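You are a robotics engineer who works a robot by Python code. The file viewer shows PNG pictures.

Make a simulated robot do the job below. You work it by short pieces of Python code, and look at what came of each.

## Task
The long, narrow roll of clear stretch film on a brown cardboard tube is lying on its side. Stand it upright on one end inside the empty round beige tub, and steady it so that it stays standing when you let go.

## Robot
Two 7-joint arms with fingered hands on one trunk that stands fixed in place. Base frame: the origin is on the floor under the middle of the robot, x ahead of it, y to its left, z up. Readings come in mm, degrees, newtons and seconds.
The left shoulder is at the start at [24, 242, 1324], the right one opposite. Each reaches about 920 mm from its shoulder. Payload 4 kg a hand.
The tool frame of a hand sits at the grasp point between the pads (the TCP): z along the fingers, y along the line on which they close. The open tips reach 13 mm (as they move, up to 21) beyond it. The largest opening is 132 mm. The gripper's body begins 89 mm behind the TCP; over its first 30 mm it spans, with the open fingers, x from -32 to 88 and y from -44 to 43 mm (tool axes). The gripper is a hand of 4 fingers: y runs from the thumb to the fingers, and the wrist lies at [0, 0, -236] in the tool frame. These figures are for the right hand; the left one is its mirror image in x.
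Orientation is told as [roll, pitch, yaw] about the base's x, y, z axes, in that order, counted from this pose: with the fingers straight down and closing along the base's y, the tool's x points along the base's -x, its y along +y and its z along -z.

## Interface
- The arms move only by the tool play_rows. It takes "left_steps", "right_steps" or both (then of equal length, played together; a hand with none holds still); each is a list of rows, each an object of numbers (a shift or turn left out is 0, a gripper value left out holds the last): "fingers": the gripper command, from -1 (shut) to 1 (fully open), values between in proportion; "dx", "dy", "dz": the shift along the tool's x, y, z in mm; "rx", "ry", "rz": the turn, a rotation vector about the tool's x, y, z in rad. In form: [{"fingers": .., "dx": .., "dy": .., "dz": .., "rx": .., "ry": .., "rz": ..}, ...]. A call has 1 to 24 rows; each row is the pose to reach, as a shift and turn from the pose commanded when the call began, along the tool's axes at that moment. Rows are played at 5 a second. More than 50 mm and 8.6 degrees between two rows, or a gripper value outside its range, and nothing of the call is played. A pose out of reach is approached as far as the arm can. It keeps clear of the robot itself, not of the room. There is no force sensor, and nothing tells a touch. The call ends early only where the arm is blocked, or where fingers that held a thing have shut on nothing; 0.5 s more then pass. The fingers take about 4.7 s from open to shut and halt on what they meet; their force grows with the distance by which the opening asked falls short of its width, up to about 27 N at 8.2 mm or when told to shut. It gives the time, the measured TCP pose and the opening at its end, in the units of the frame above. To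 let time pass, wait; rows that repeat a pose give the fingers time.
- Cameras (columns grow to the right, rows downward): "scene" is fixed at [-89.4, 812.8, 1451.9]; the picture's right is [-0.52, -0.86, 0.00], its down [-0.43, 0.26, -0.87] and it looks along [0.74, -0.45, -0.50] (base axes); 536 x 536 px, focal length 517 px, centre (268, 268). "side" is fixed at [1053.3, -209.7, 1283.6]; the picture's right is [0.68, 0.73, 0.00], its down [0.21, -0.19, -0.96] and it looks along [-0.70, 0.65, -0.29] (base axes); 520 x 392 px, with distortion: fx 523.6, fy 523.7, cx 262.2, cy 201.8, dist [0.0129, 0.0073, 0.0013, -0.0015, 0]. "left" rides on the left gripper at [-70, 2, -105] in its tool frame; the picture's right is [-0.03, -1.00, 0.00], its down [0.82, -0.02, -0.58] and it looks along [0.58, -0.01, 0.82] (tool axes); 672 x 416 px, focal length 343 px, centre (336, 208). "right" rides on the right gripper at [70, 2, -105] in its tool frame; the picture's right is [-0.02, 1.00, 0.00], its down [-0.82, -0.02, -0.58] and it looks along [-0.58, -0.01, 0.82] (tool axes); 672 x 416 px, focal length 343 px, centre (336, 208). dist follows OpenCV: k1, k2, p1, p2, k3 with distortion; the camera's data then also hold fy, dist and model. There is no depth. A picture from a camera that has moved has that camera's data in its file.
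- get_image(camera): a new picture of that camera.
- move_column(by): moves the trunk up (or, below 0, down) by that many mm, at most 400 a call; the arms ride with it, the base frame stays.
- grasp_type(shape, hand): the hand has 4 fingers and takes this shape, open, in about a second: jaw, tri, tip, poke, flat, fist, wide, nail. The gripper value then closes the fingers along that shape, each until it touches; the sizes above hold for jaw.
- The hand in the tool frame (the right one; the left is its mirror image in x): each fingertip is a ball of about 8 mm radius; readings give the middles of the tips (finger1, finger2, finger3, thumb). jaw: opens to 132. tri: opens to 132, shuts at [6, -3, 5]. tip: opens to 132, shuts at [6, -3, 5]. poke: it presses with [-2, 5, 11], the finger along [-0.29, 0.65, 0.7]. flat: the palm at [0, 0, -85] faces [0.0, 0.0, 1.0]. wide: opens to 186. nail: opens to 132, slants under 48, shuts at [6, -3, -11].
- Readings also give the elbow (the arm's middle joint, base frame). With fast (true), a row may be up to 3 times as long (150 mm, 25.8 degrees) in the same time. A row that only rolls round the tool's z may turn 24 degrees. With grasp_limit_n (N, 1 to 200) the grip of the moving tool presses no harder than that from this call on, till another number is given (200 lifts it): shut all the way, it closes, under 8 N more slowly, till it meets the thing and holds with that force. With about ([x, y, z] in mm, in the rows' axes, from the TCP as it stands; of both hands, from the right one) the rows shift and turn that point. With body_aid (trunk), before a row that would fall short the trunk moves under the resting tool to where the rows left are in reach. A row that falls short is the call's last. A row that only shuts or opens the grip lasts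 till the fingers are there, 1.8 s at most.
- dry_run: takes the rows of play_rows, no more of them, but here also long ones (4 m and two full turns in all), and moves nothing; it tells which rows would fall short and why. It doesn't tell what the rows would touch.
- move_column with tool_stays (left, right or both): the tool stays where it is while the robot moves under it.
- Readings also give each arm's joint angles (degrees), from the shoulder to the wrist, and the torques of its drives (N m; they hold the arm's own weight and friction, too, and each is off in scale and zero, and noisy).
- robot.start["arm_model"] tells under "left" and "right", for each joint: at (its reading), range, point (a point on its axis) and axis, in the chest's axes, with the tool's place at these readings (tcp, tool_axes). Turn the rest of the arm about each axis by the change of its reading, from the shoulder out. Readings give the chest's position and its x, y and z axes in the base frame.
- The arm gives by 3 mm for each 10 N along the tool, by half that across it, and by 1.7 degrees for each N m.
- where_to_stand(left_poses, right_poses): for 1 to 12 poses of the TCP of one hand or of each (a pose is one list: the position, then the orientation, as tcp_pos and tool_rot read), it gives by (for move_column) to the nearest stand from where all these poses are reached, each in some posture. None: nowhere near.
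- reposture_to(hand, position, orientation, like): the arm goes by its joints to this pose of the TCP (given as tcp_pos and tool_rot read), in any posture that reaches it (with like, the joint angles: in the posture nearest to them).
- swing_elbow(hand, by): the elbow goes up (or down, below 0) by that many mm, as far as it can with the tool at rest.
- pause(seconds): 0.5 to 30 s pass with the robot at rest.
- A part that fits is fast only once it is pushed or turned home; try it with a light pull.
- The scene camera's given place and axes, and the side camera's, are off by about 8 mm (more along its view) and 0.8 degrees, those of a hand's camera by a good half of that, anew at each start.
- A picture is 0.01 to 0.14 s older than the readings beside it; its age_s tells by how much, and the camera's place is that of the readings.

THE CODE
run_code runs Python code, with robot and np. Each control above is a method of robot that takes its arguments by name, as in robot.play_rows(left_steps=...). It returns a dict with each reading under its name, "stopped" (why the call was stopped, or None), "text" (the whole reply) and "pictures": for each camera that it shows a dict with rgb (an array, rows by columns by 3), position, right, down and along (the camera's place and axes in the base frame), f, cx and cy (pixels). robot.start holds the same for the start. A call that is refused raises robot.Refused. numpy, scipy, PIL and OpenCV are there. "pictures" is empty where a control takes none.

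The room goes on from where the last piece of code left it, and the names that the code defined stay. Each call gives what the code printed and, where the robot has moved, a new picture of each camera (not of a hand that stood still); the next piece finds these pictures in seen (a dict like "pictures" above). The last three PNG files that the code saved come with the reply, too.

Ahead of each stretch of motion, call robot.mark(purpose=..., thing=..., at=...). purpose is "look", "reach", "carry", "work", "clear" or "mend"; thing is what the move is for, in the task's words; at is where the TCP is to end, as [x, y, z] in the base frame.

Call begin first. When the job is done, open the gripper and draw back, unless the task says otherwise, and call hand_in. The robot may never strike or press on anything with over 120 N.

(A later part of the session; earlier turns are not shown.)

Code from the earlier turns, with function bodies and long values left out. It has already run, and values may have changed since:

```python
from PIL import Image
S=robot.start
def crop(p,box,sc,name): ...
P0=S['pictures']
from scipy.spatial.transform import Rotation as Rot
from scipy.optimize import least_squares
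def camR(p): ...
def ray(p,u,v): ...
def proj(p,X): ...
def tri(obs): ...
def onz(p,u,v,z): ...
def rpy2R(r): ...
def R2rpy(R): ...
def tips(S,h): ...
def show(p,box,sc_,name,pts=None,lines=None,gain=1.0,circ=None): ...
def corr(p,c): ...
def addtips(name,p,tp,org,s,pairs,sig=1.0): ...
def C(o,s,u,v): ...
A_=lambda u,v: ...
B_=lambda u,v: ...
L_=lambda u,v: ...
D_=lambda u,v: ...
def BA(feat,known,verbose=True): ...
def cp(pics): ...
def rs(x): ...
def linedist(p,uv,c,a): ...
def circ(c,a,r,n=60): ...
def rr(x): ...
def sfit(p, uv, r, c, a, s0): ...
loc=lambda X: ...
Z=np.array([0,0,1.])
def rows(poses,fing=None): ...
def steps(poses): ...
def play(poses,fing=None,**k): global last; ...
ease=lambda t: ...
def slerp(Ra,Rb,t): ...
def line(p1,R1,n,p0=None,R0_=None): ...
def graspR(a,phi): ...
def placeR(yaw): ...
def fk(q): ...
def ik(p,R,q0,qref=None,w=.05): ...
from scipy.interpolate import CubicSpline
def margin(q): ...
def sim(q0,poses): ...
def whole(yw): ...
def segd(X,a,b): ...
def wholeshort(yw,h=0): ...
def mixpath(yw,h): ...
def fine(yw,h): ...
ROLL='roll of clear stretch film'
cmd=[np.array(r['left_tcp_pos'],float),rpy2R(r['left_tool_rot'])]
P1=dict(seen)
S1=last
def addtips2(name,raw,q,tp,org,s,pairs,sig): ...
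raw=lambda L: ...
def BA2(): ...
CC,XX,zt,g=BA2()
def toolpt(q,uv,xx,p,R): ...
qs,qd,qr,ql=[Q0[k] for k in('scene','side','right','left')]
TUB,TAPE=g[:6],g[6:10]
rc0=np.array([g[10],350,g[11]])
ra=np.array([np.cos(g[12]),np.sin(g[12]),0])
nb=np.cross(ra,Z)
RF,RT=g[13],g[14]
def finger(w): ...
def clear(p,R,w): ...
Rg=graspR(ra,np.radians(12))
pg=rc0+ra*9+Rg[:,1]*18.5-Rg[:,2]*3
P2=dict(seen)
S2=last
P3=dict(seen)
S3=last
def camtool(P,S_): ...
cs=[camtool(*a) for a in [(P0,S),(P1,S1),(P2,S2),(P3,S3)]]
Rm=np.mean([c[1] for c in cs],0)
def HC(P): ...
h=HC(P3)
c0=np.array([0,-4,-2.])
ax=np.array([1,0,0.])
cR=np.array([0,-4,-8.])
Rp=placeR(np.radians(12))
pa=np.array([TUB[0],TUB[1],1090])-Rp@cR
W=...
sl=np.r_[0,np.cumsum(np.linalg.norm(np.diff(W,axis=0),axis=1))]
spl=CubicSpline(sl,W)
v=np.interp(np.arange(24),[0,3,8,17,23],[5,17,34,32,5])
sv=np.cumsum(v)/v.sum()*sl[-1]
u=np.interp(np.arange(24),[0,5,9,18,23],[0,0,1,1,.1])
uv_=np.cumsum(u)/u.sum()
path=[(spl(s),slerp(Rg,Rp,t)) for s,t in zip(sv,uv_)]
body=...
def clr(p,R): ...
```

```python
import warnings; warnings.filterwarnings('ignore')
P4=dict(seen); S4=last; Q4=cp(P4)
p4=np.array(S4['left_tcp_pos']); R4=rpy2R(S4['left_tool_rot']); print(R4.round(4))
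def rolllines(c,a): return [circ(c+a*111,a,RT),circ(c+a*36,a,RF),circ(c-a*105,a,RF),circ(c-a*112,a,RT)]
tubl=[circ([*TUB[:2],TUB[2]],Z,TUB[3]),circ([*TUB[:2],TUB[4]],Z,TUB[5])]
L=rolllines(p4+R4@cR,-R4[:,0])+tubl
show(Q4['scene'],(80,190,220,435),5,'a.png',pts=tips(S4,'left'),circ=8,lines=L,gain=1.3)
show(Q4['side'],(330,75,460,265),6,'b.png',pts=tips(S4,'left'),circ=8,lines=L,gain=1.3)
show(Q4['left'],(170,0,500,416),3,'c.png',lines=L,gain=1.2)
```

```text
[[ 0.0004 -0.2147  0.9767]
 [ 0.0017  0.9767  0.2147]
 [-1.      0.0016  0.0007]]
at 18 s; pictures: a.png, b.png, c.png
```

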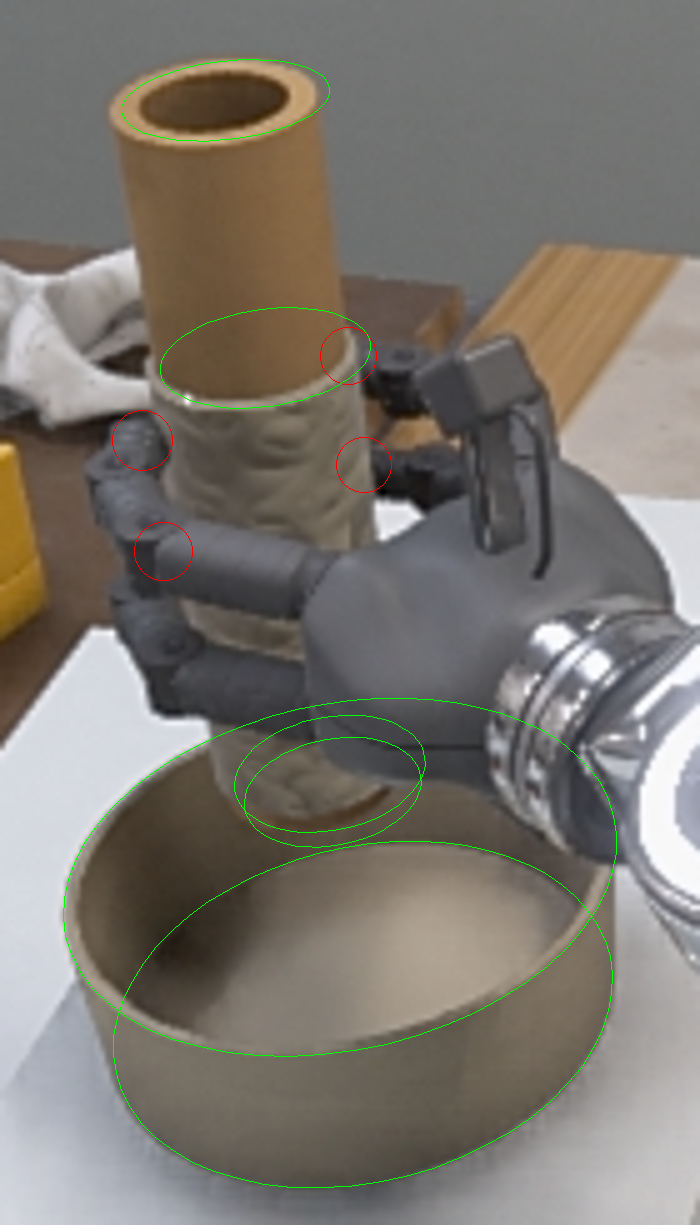

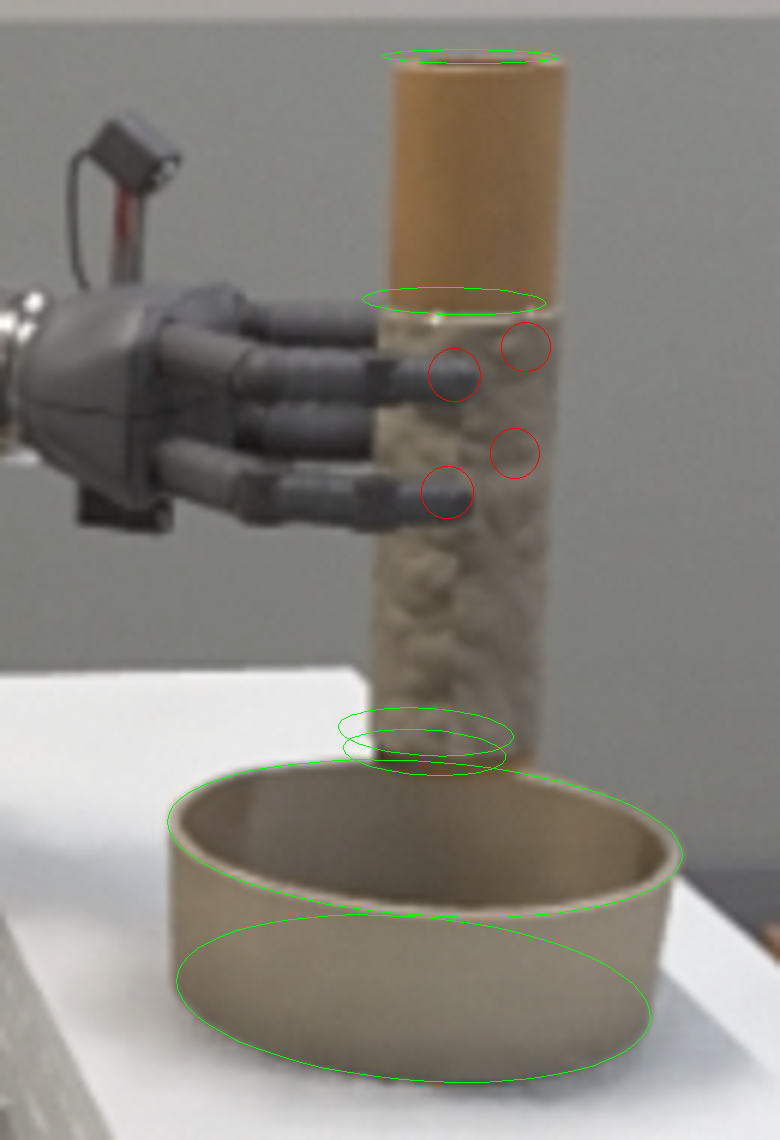

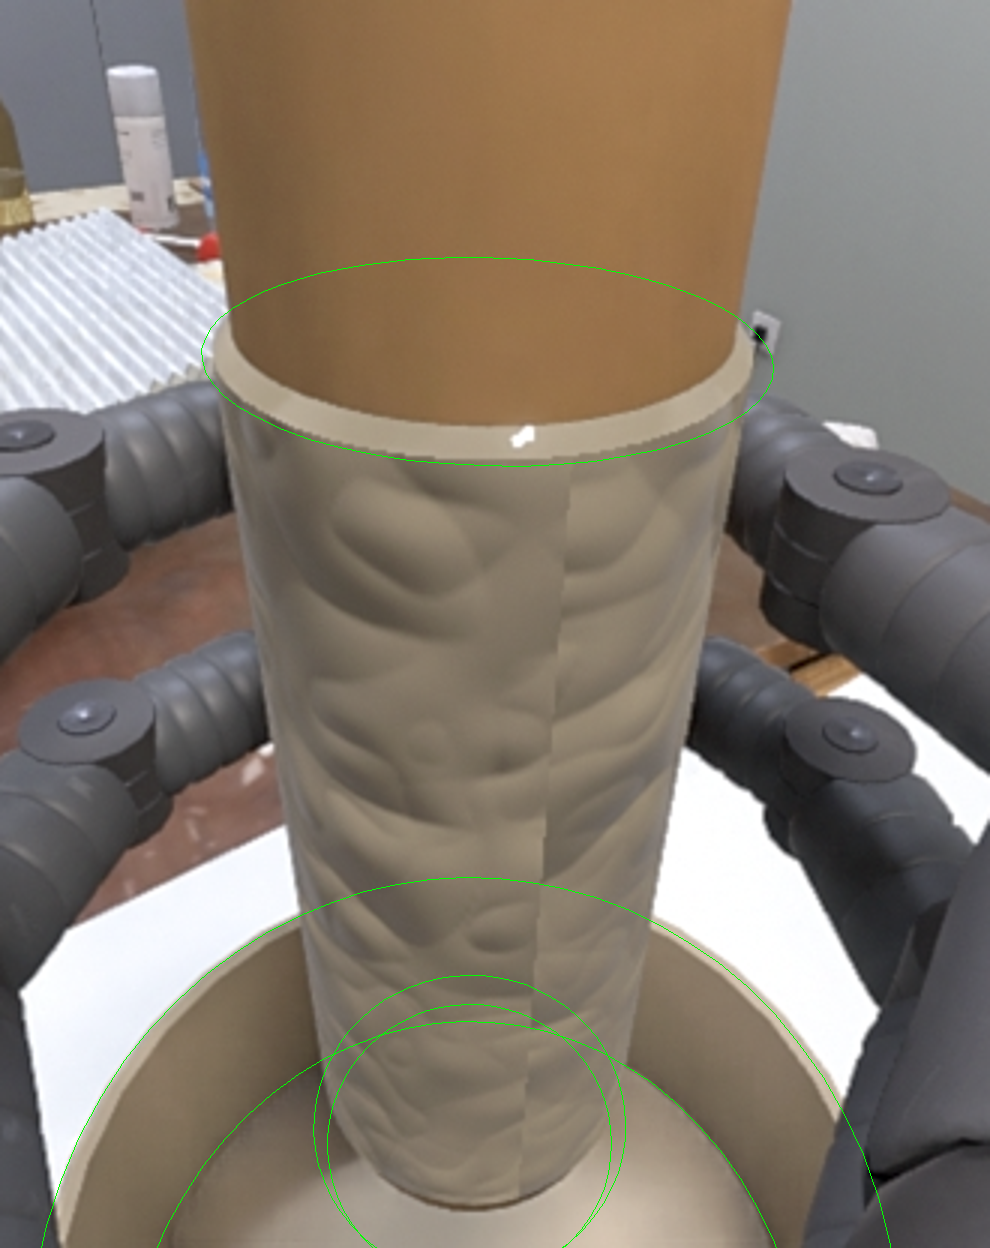

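```python
s4,d4,l4=Q4['scene'],Q4['side'],Q4['left']
mk=lambda q,o,s,L:[(q,C(o,s,*a)) for a in L]
SS=lambda L:mk(s4,(80,190),5,L); DD=lambda L:mk(d4,(330,75),6,L); LL=lambda L:mk(l4,(170,0),3,L)
tube=SS([(112,130),(132,250),(151,350),(320,100),(334,220),(348,320)])+DD([(395,80),(390,290),(567,75),(556,295)])+LL([(186,3),(229,300),(792,3),(742,305)])
film=SS([(147,378),(208,730),(218,780),(360,360),(374,510)])+DD([(381,330),(371,560),(367,730),(561,325),(551,530),(541,740)])+LL([(214,370),(258,650),(300,910),(325,1060),(751,375),(702,650),(655,910),(630,1055)])
top=SS([(109,113),(150,72),(230,58),(300,70),(319,95),(280,130),(195,147),(130,137)])+DD([(480,72)])
fb=SS([(250,815),(300,819),(350,806)])+LL([(400,1185),(475,1204),(560,1180)])
tb=SS([(300,832),(350,820),(385,797)])+LL([(475,1213)])+DD([(530,772)])
def cdist(q,uv,c,a,r):
    X=circ(c,a,r,720); o_,d=ray(q,*uv); return np.linalg.norm(np.cross(X-o_,d),axis=1).min()
def fitroll(use):
    def f(x):
        a=np.array([x[3],x[4],1]); a/=np.linalg.norm(a); c=x[:3]; U=lambda L:[(q,uv) for q,uv in L if any(q is k for k in use)]
        return [linedist(q,uv,c,a)-x[5] for q,uv in U(tube)]+[linedist(q,uv,c,a)-x[6] for q,uv in U(film)]+[cdist(q,uv,c+a*x[7],a,x[5]) for q,uv in U(top)]+[cdist(q,uv,c+a*7,a,x[6]) for q,uv in U(fb)]+[cdist(q,uv,c,a,x[5]) for q,uv in U(tb)]
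    o=least_squares(f,[518,664,978,-.03,-.01,25.5,27.5,222],x_scale=[1,1,1,.01,.01,1,1,1],diff_step=None)
    print(o.x[[0,1,2,5,6,7]].round(1),'tilt deg',np.degrees(o.x[3:5]).round(2),'rms',np.sqrt(np.mean(o.fun**2)).round(2)); return o.x
x1=fitroll([s4,d4]); x2=fitroll([s4,d4,l4]); x3=fitroll([d4,l4])
# verticals in the side picture (door frame) as a check on that camera's roll
g_=P0['side']['rgb'].astype(float).mean(2)
for u0,u1,v0,v1 in [(206,222,85,225),(86,108,130,225)]:
    pts=[]
    for v_ in range(v0,v1,5):
        row=g_[v_-1:v_+2,u0:u1].mean(0); dd=-np.diff(row); i=dd.argmax(); w_=np.clip(dd[max(i-1,0):i+2],0,None); pts.append((u0+1+(w_*np.arange(max(i-1,0),max(i-1,0)+len(w_))).sum()/w_.sum(),v_+.5))
    pts=np.array(pts); k=np.polyfit(pts[:,1],pts[:,0],1); n_=np.cross(ray(qd,np.polyval(k,v0),v0)[1],ray(qd,np.polyval(k,v1),v1)[1]); print('door edge off vertical',np.degrees(n_[2]/np.linalg.norm(n_)).round(2),np.std(np.polyval(k,pts[:,1])-pts[:,0]).round(2))
fl=mk(qs,(70,290),6,[(270,513),(350,462),(440,424),(530,412),(640,422),(710,450),(752,488)])+LL([(195,1180),(250,1112),(315,1068),(635,1068),(700,1120),(760,1215)])
o=least_squares(lambda x:[np.linalg.norm(onz(q,*uv,x[2])[:2]-x[:2])-x[3] for q,uv in fl]+list((x[:2]-TUB[:2])/1.5)+[(x[3]-74)/1.5],[510,658,896,74]); print('floor',o.x.round(1),o.fun.round(1))
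print('stack corner',tri([(qs,260.7,293.1),(qd,377.4,321.2),(qr,627,154),(l4,669,336)]))
```

```text
[518.7 661.1 978.6  25.8  27.5 221.6] tilt deg [-1.74 -0.19] rms 0.58
[519.8 660.3 978.3  25.7  27.6 221.9] tilt deg [-2.    0.01] rms 0.61
[519.8 659.7 978.5  25.4  27.4 220. ] tilt deg [-2.08  0.13] rms 0.44
door edge off vertical 0.27 0.08
door edge off vertical 0.62 0.49
floor [511.6 658.4 893.5  75.8] [ 0.3 -1.   0.5 -0.3 -0.2 -0.  -0.8  0.5  0.6 -0.9  0.7  1.3  0.1  1.2
  0.1  1.2]
stack corner (array([663.7, 368.7, 891.4]), [array([-0.1,  0.3]), array([0.7, 0.2]), array([ 0.3, -0.2]), array([1.7, 0.2])])
at 18 s; pictures: none, as the robot has not moved
```

```python
a_=np.array([np.radians(-1.95),0,1]); a_/=np.linalg.norm(a_)
dR=Rot.from_rotvec(np.cross(a_,Z)).as_matrix()
Rf=dR@cmd[1]; botT=cmd[1].T@(x2[:3]-cmd[0]); print(botT)
pf=np.array([511,658.3,894.0])-Rf@botT
n=14; path=[]
for t in np.arange(1,n+1)/n:
    s=1-(1-t)**3*(1+3*t); k=ease(min(1,t*2))
    p=cmd[0]+(pf-cmd[0])*np.array([k,k,s]); path.append((p,slerp(cmd[1],Rf,k)))
print([round(p[2],1) for p,R in path],pf)
dr=robot.dry_run(left_steps=rows(path+[(pf-Rf[:,2]*70,Rf),(pf-Rf[:,2]*150+Z*40,Rf)]))['text']; print(dr)
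if dr.startswith('every row'):
    robot.mark(purpose='carry',thing=ROLL,at=[float(v) for v in pf.round()])
    play(path)
```

```text
[111.73776079  -4.06253998   2.28738309]
[1087.7, 1081.5, 1072.9, 1062.8, 1052.1, 1041.7, 1032.1, 1023.8, 1017.0, 1012.0, 1008.6, 1006.7, 1005.9, 1005.8] [ 511.7196756   661.79819005 1005.77794179]
every row is in reach
left fingertips at the last pose, as now bent (base frame): [[364.0, 658.0, 1070.0], [361.0, 659.0, 1034.0], [376.0, 596.0, 1033.0], [377.0, 597.0, 1070.0]]
stopped None
t: 20.9
left_tcp_pos: [509.8, 661.6, 1007.7]
left_tool_rot: [14.7, -88.2, -2.8]
left_opening: 51.1
left_shape: jaw
left_fingertips: [[-17.7, 28.6, 5.4], [17.3, 29.0, 4.1], [17.9, -36.1, 5.2], [-18.5, -35.8, 4.9]]
left_joint angles: [141.9, 119.6, -130.8, 109.2, -152.6, 11.7, -47.6]
left_joint torques: [3.17, -12.42, 8.3, 2.51, -0.23, -0.77, -0.04]
left_elbow: [-42.9, 563.1, 988.8]
left joints allow a turn about the tool's z of: [130.0, -270.0]
trunk travel left (down, up): [-339.0, 416.0]
chest position: [31.6, -1.1, 1112.6]
chest axes: [[0.9929, 0.0001, -0.1193], [-0.0001, 1.0, -0.0001], [0.1193, 0.0001, 0.9929]]
cmd [ 511.7  661.8 1005.8] [ 12.  -88.1  -0. ]
at 21 s; pictures: scene, left, side
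```

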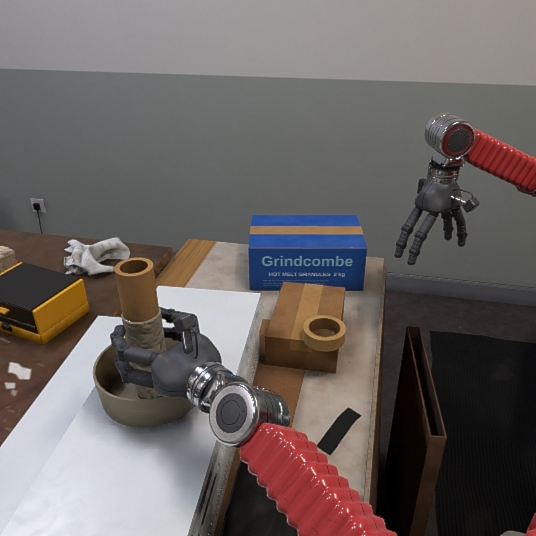

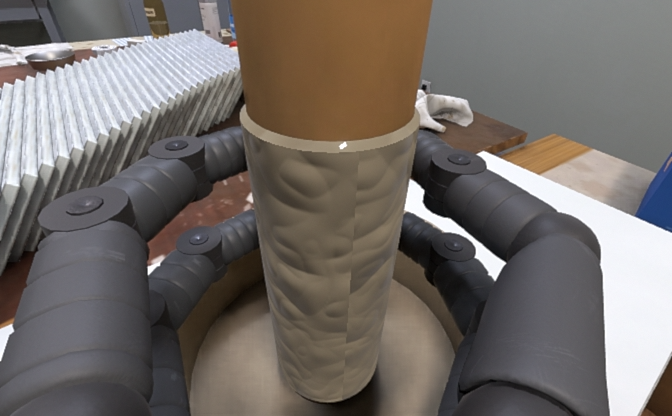

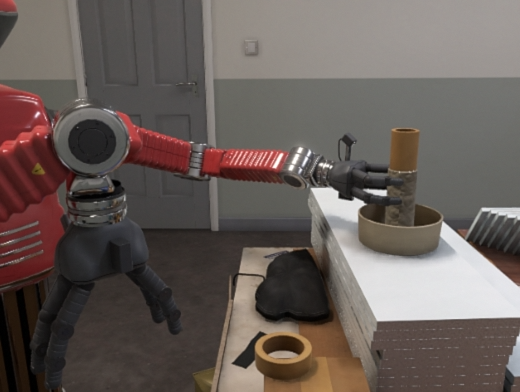

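```python
P5=dict(seen); S5=last; Q5=cp(P5)
def standing(b): return [circ(b+Z*222,Z,25.7),circ(b+Z*147,Z,27.6),circ(b+Z*7,Z,27.6),circ(b,Z,25.7)]
L=standing(np.array([510.5,658.3,895.5]))+tubl
show(Q5['scene'],(80,245,230,435),6,'a.png',lines=L,gain=1.3)
show(Q5['side'],(320,115,460,265),7,'b.png',lines=L,gain=1.3)
a=np.hstack([P4['left']['rgb'][330:416,250:410],P5['left']['rgb'][330:416,250:410]]); Image.fromarray((255*(a/255)**.7).astype('uint8')).resize((1600,430),Image.BICUBIC).save('c.png')
```

```text
at 21 s; pictures: a.png, b.png, c.png
```

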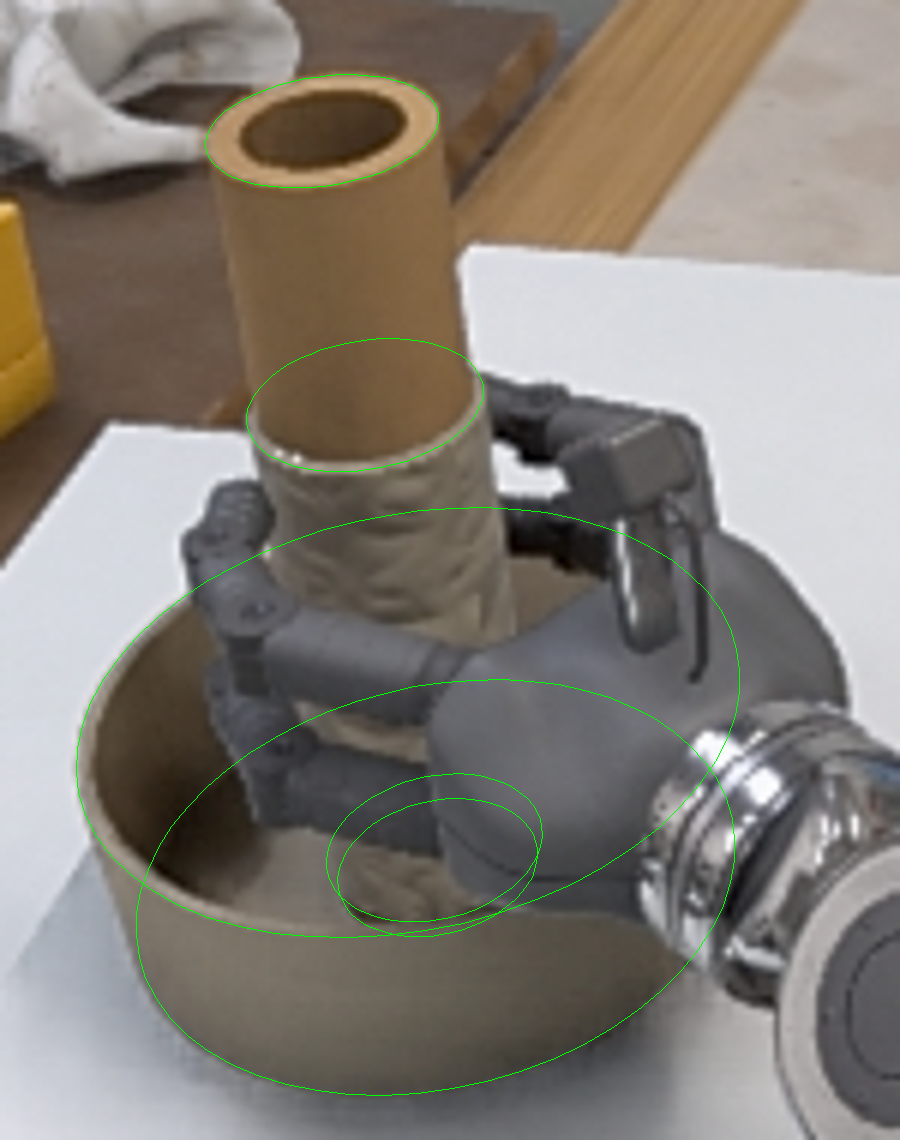

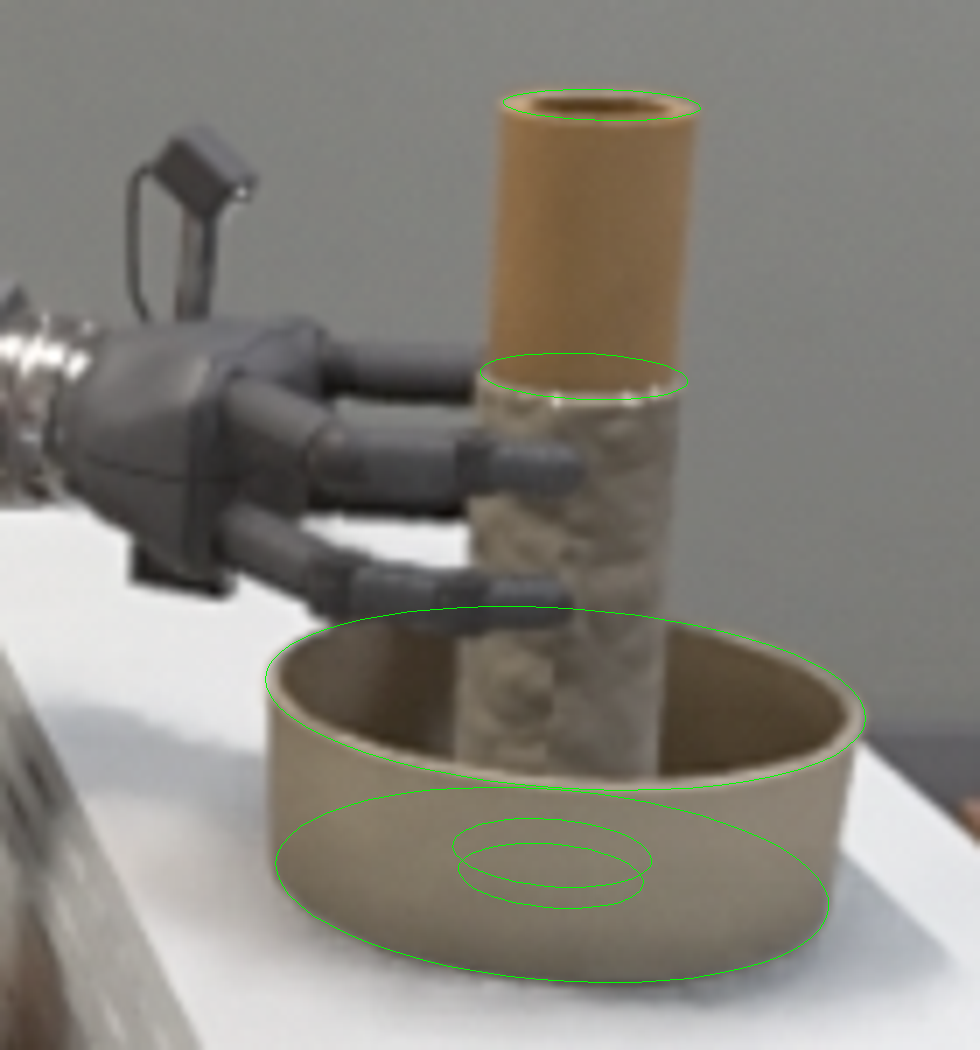

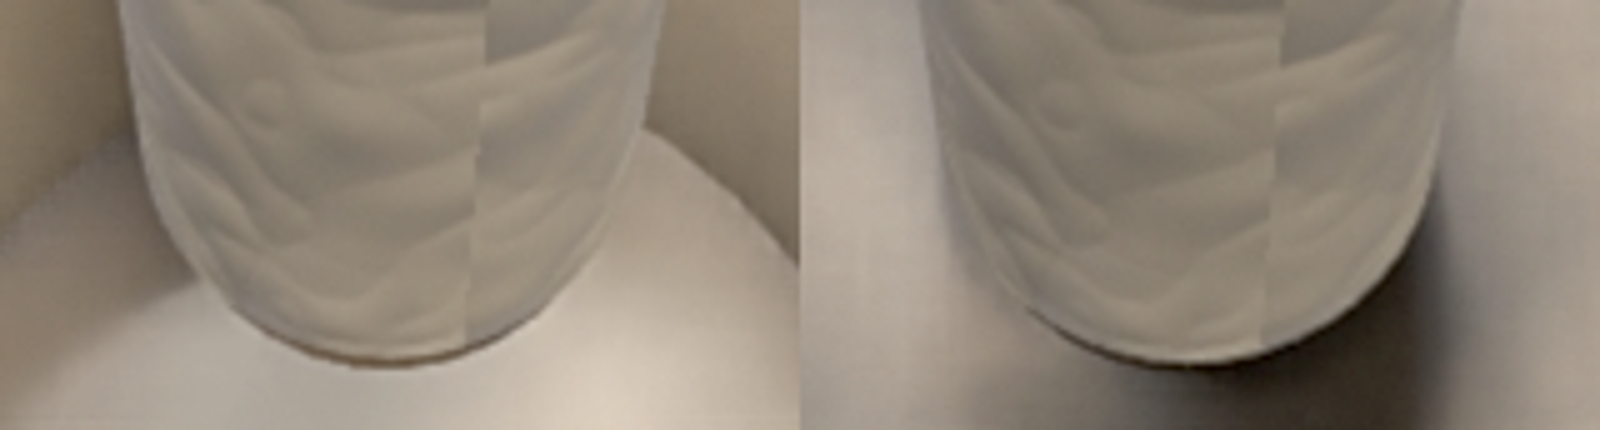

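```python
pback=pf-Rf[:,2]*150+Z*45
robot.mark(purpose='clear',thing=ROLL,at=[float(v) for v in pback.round()])
play([(pf,Rf)],0.55);
```

```text
stopped None
t: 22.8
left_tcp_pos: [510.8, 662.3, 1007.5]
left_tool_rot: [15.2, -88.2, -3.3]
left_opening: 102.3
left_shape: jaw
left_fingertips: [[-18.3, 59.0, 4.8], [18.1, 59.2, 5.4], [17.7, -59.1, 5.9], [-18.6, -59.3, 5.5]]
left_joint angles: [142.1, 119.6, -131.1, 109.0, -152.7, 11.6, -47.6]
left_joint torques: [3.33, -11.38, 8.2, 2.43, -0.19, -0.63, -0.09]
left_elbow: [-40.9, 561.3, 989.1]
left joints allow a turn about the tool's z of: [130.0, -270.0]
trunk travel left (down, up): [-339.0, 416.0]
chest position: [31.6, -1.2, 1112.6]
chest axes: [[0.9929, 0.0, -0.1193], [-0.0001, 1.0, -0.0001], [0.1193, 0.0001, 0.9929]]
cmd [ 511.7  661.8 1005.8] [ 12.  -88.1  -0. ]
at 23 s; pictures: scene, left, side
```

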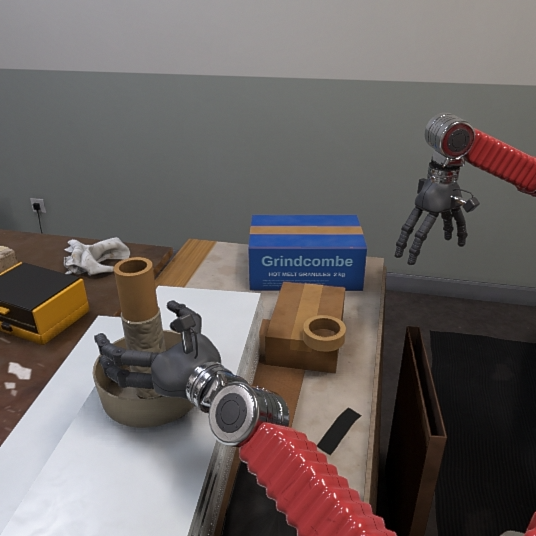

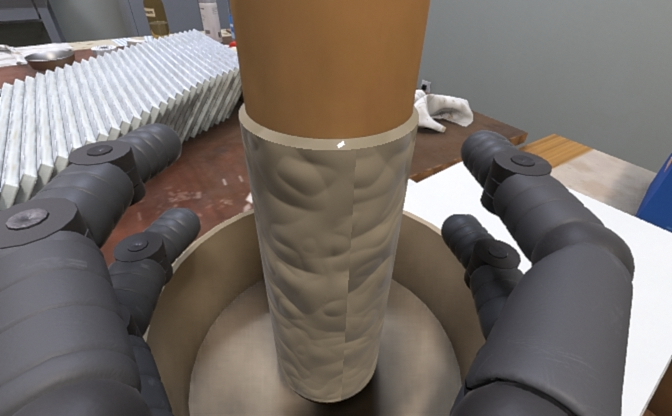

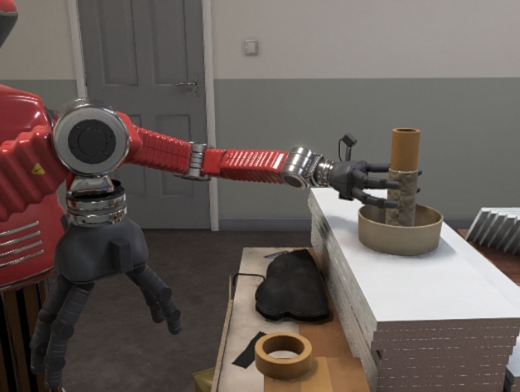

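```python
P6=dict(seen)
pback=pf-Rf[:,2]*165+Z*50
path=line(pback,Rf,12)
dr=robot.dry_run(left_steps=rows(path))['text']; print(dr)
if dr.startswith('every row'):
    robot.mark(purpose='clear',thing=ROLL,at=[float(v) for v in pback.round()])
    play(path,1.0)
```

```text
every row is in reach
left fingertips at the last pose, as now bent (base frame): [[343.0, 686.0, 1081.0], [342.0, 686.0, 1045.0], [367.0, 570.0, 1044.0], [368.0, 570.0, 1081.0]]
stopped None
t: 25.7
left_tcp_pos: [349.6, 626.8, 1063.3]
left_tool_rot: [14.7, -88.2, -2.9]
left_opening: 131.8
left_shape: jaw
left_fingertips: [[-18.3, 73.9, 4.9], [18.4, 74.2, 4.6], [17.9, -74.3, 5.8], [-19.2, -73.7, 5.8]]
left_joint angles: [105.3, 140.3, -99.5, 130.0, -133.9, 3.4, -54.2]
left_joint torques: [-4.22, -2.07, 7.67, 0.81, 0.0, -0.75, -0.1]
left_elbow: [-198.1, 492.4, 1071.0]
left joints allow a turn about the tool's z of: [150.0, -270.0]
trunk travel left (down, up): [-339.0, 416.0]
chest position: [31.4, -1.2, 1112.6]
chest axes: [[0.9929, 0.0, -0.119], [0.0, 1.0, -0.0001], [0.119, 0.0001, 0.9929]]
cmd [ 350.4  627.5 1061.3] [ 12.  -88.1  -0. ]
at 26 s; pictures: scene, left, side
```

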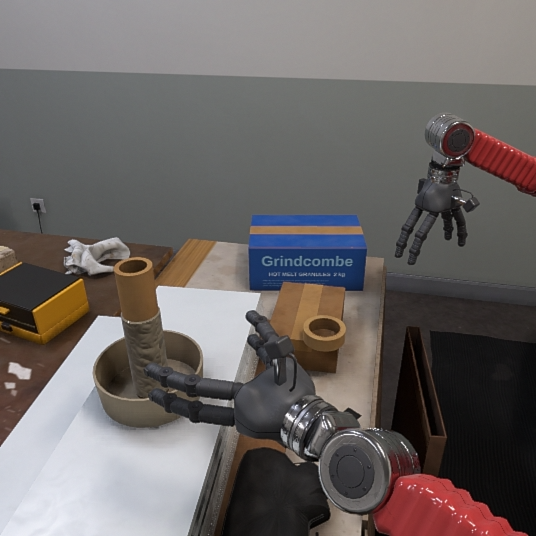

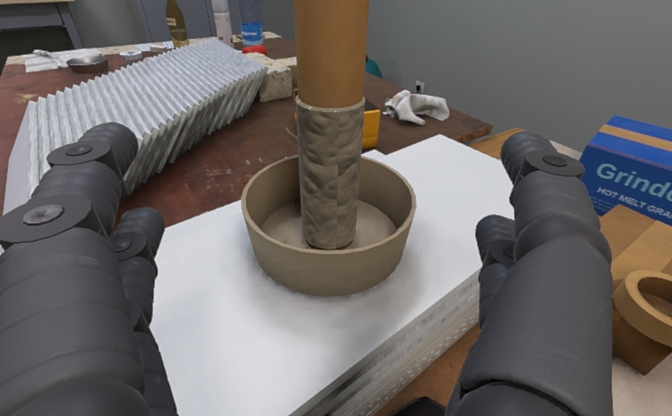

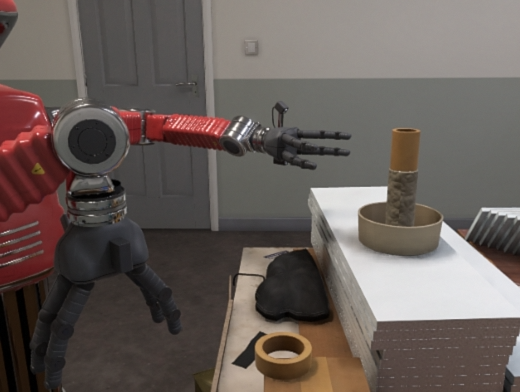

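```python
Q7=cp(dict(seen)); L=standing(np.array([510.5,658.3,895.5]))+tubl+[circ(TAPE[:3],Z,TAPE[3])]
show(Q7['side'],(210,110,470,392),4,'a.png',lines=L)
Image.fromarray(np.hstack([P0['scene']['rgb'][200:,:400],seen['scene']['rgb'][200:,:400]])).resize((1600,672),Image.BICUBIC).save('b.png')
```

```text
at 26 s; pictures: a.png, b.png
```

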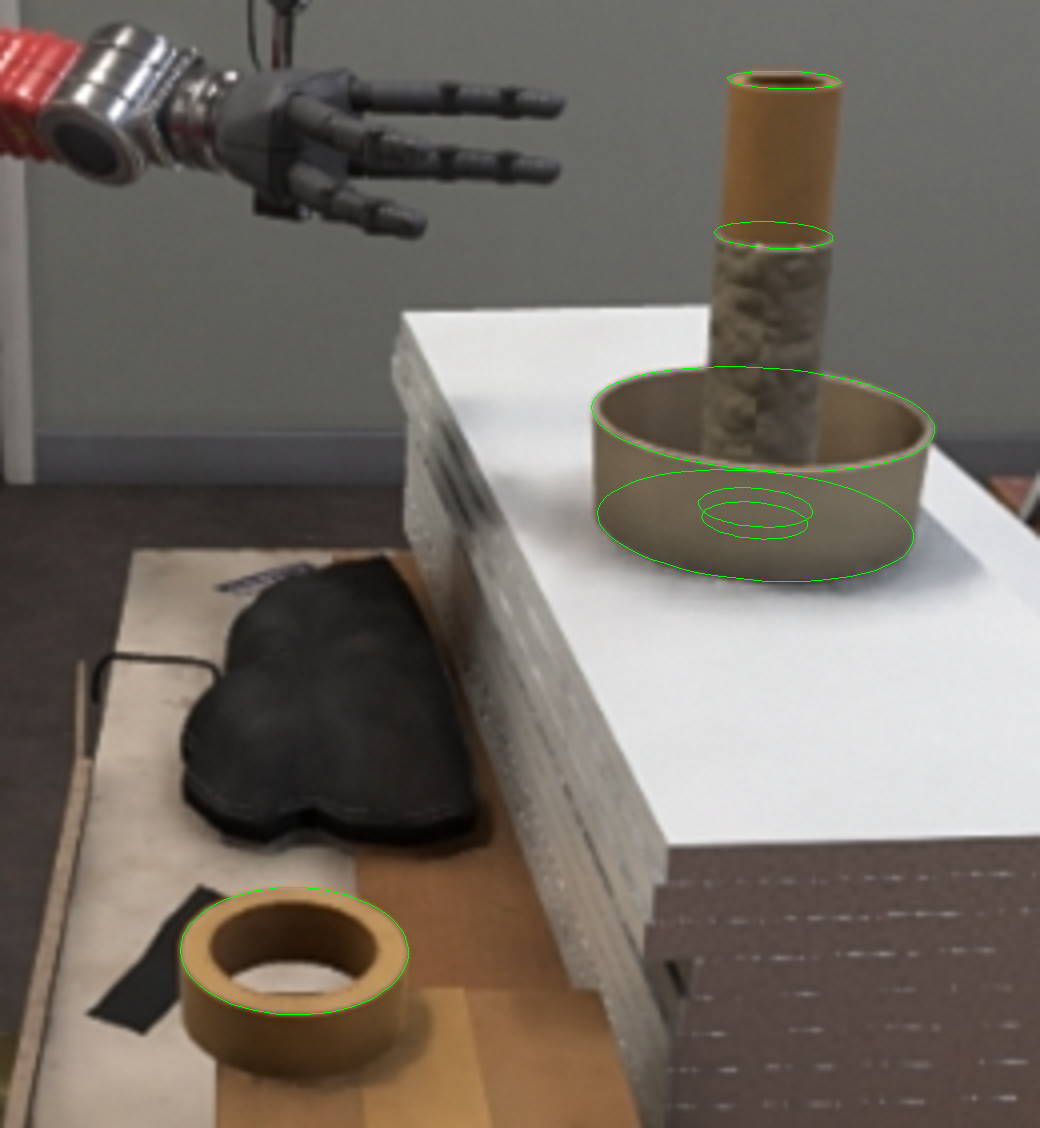

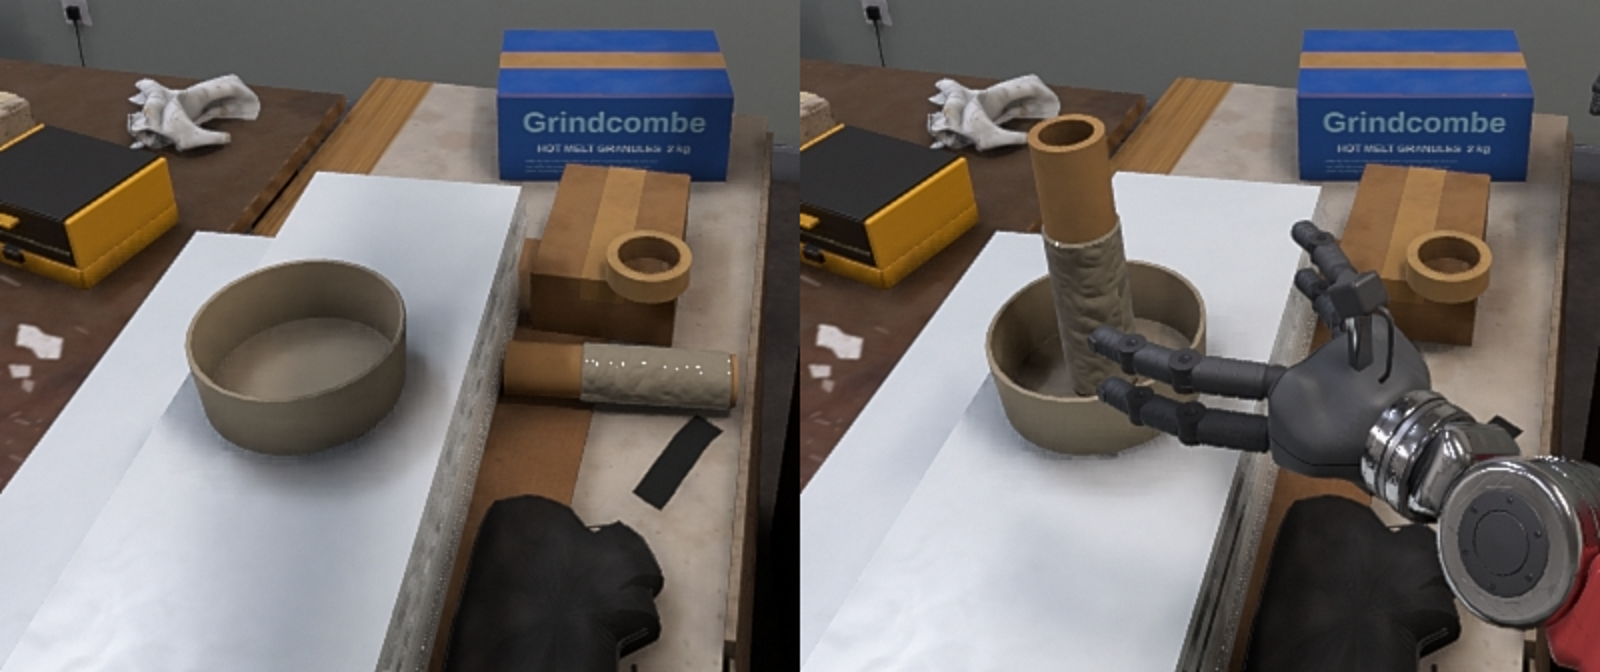

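Request:
hand_in()

```text
Handed in.
```

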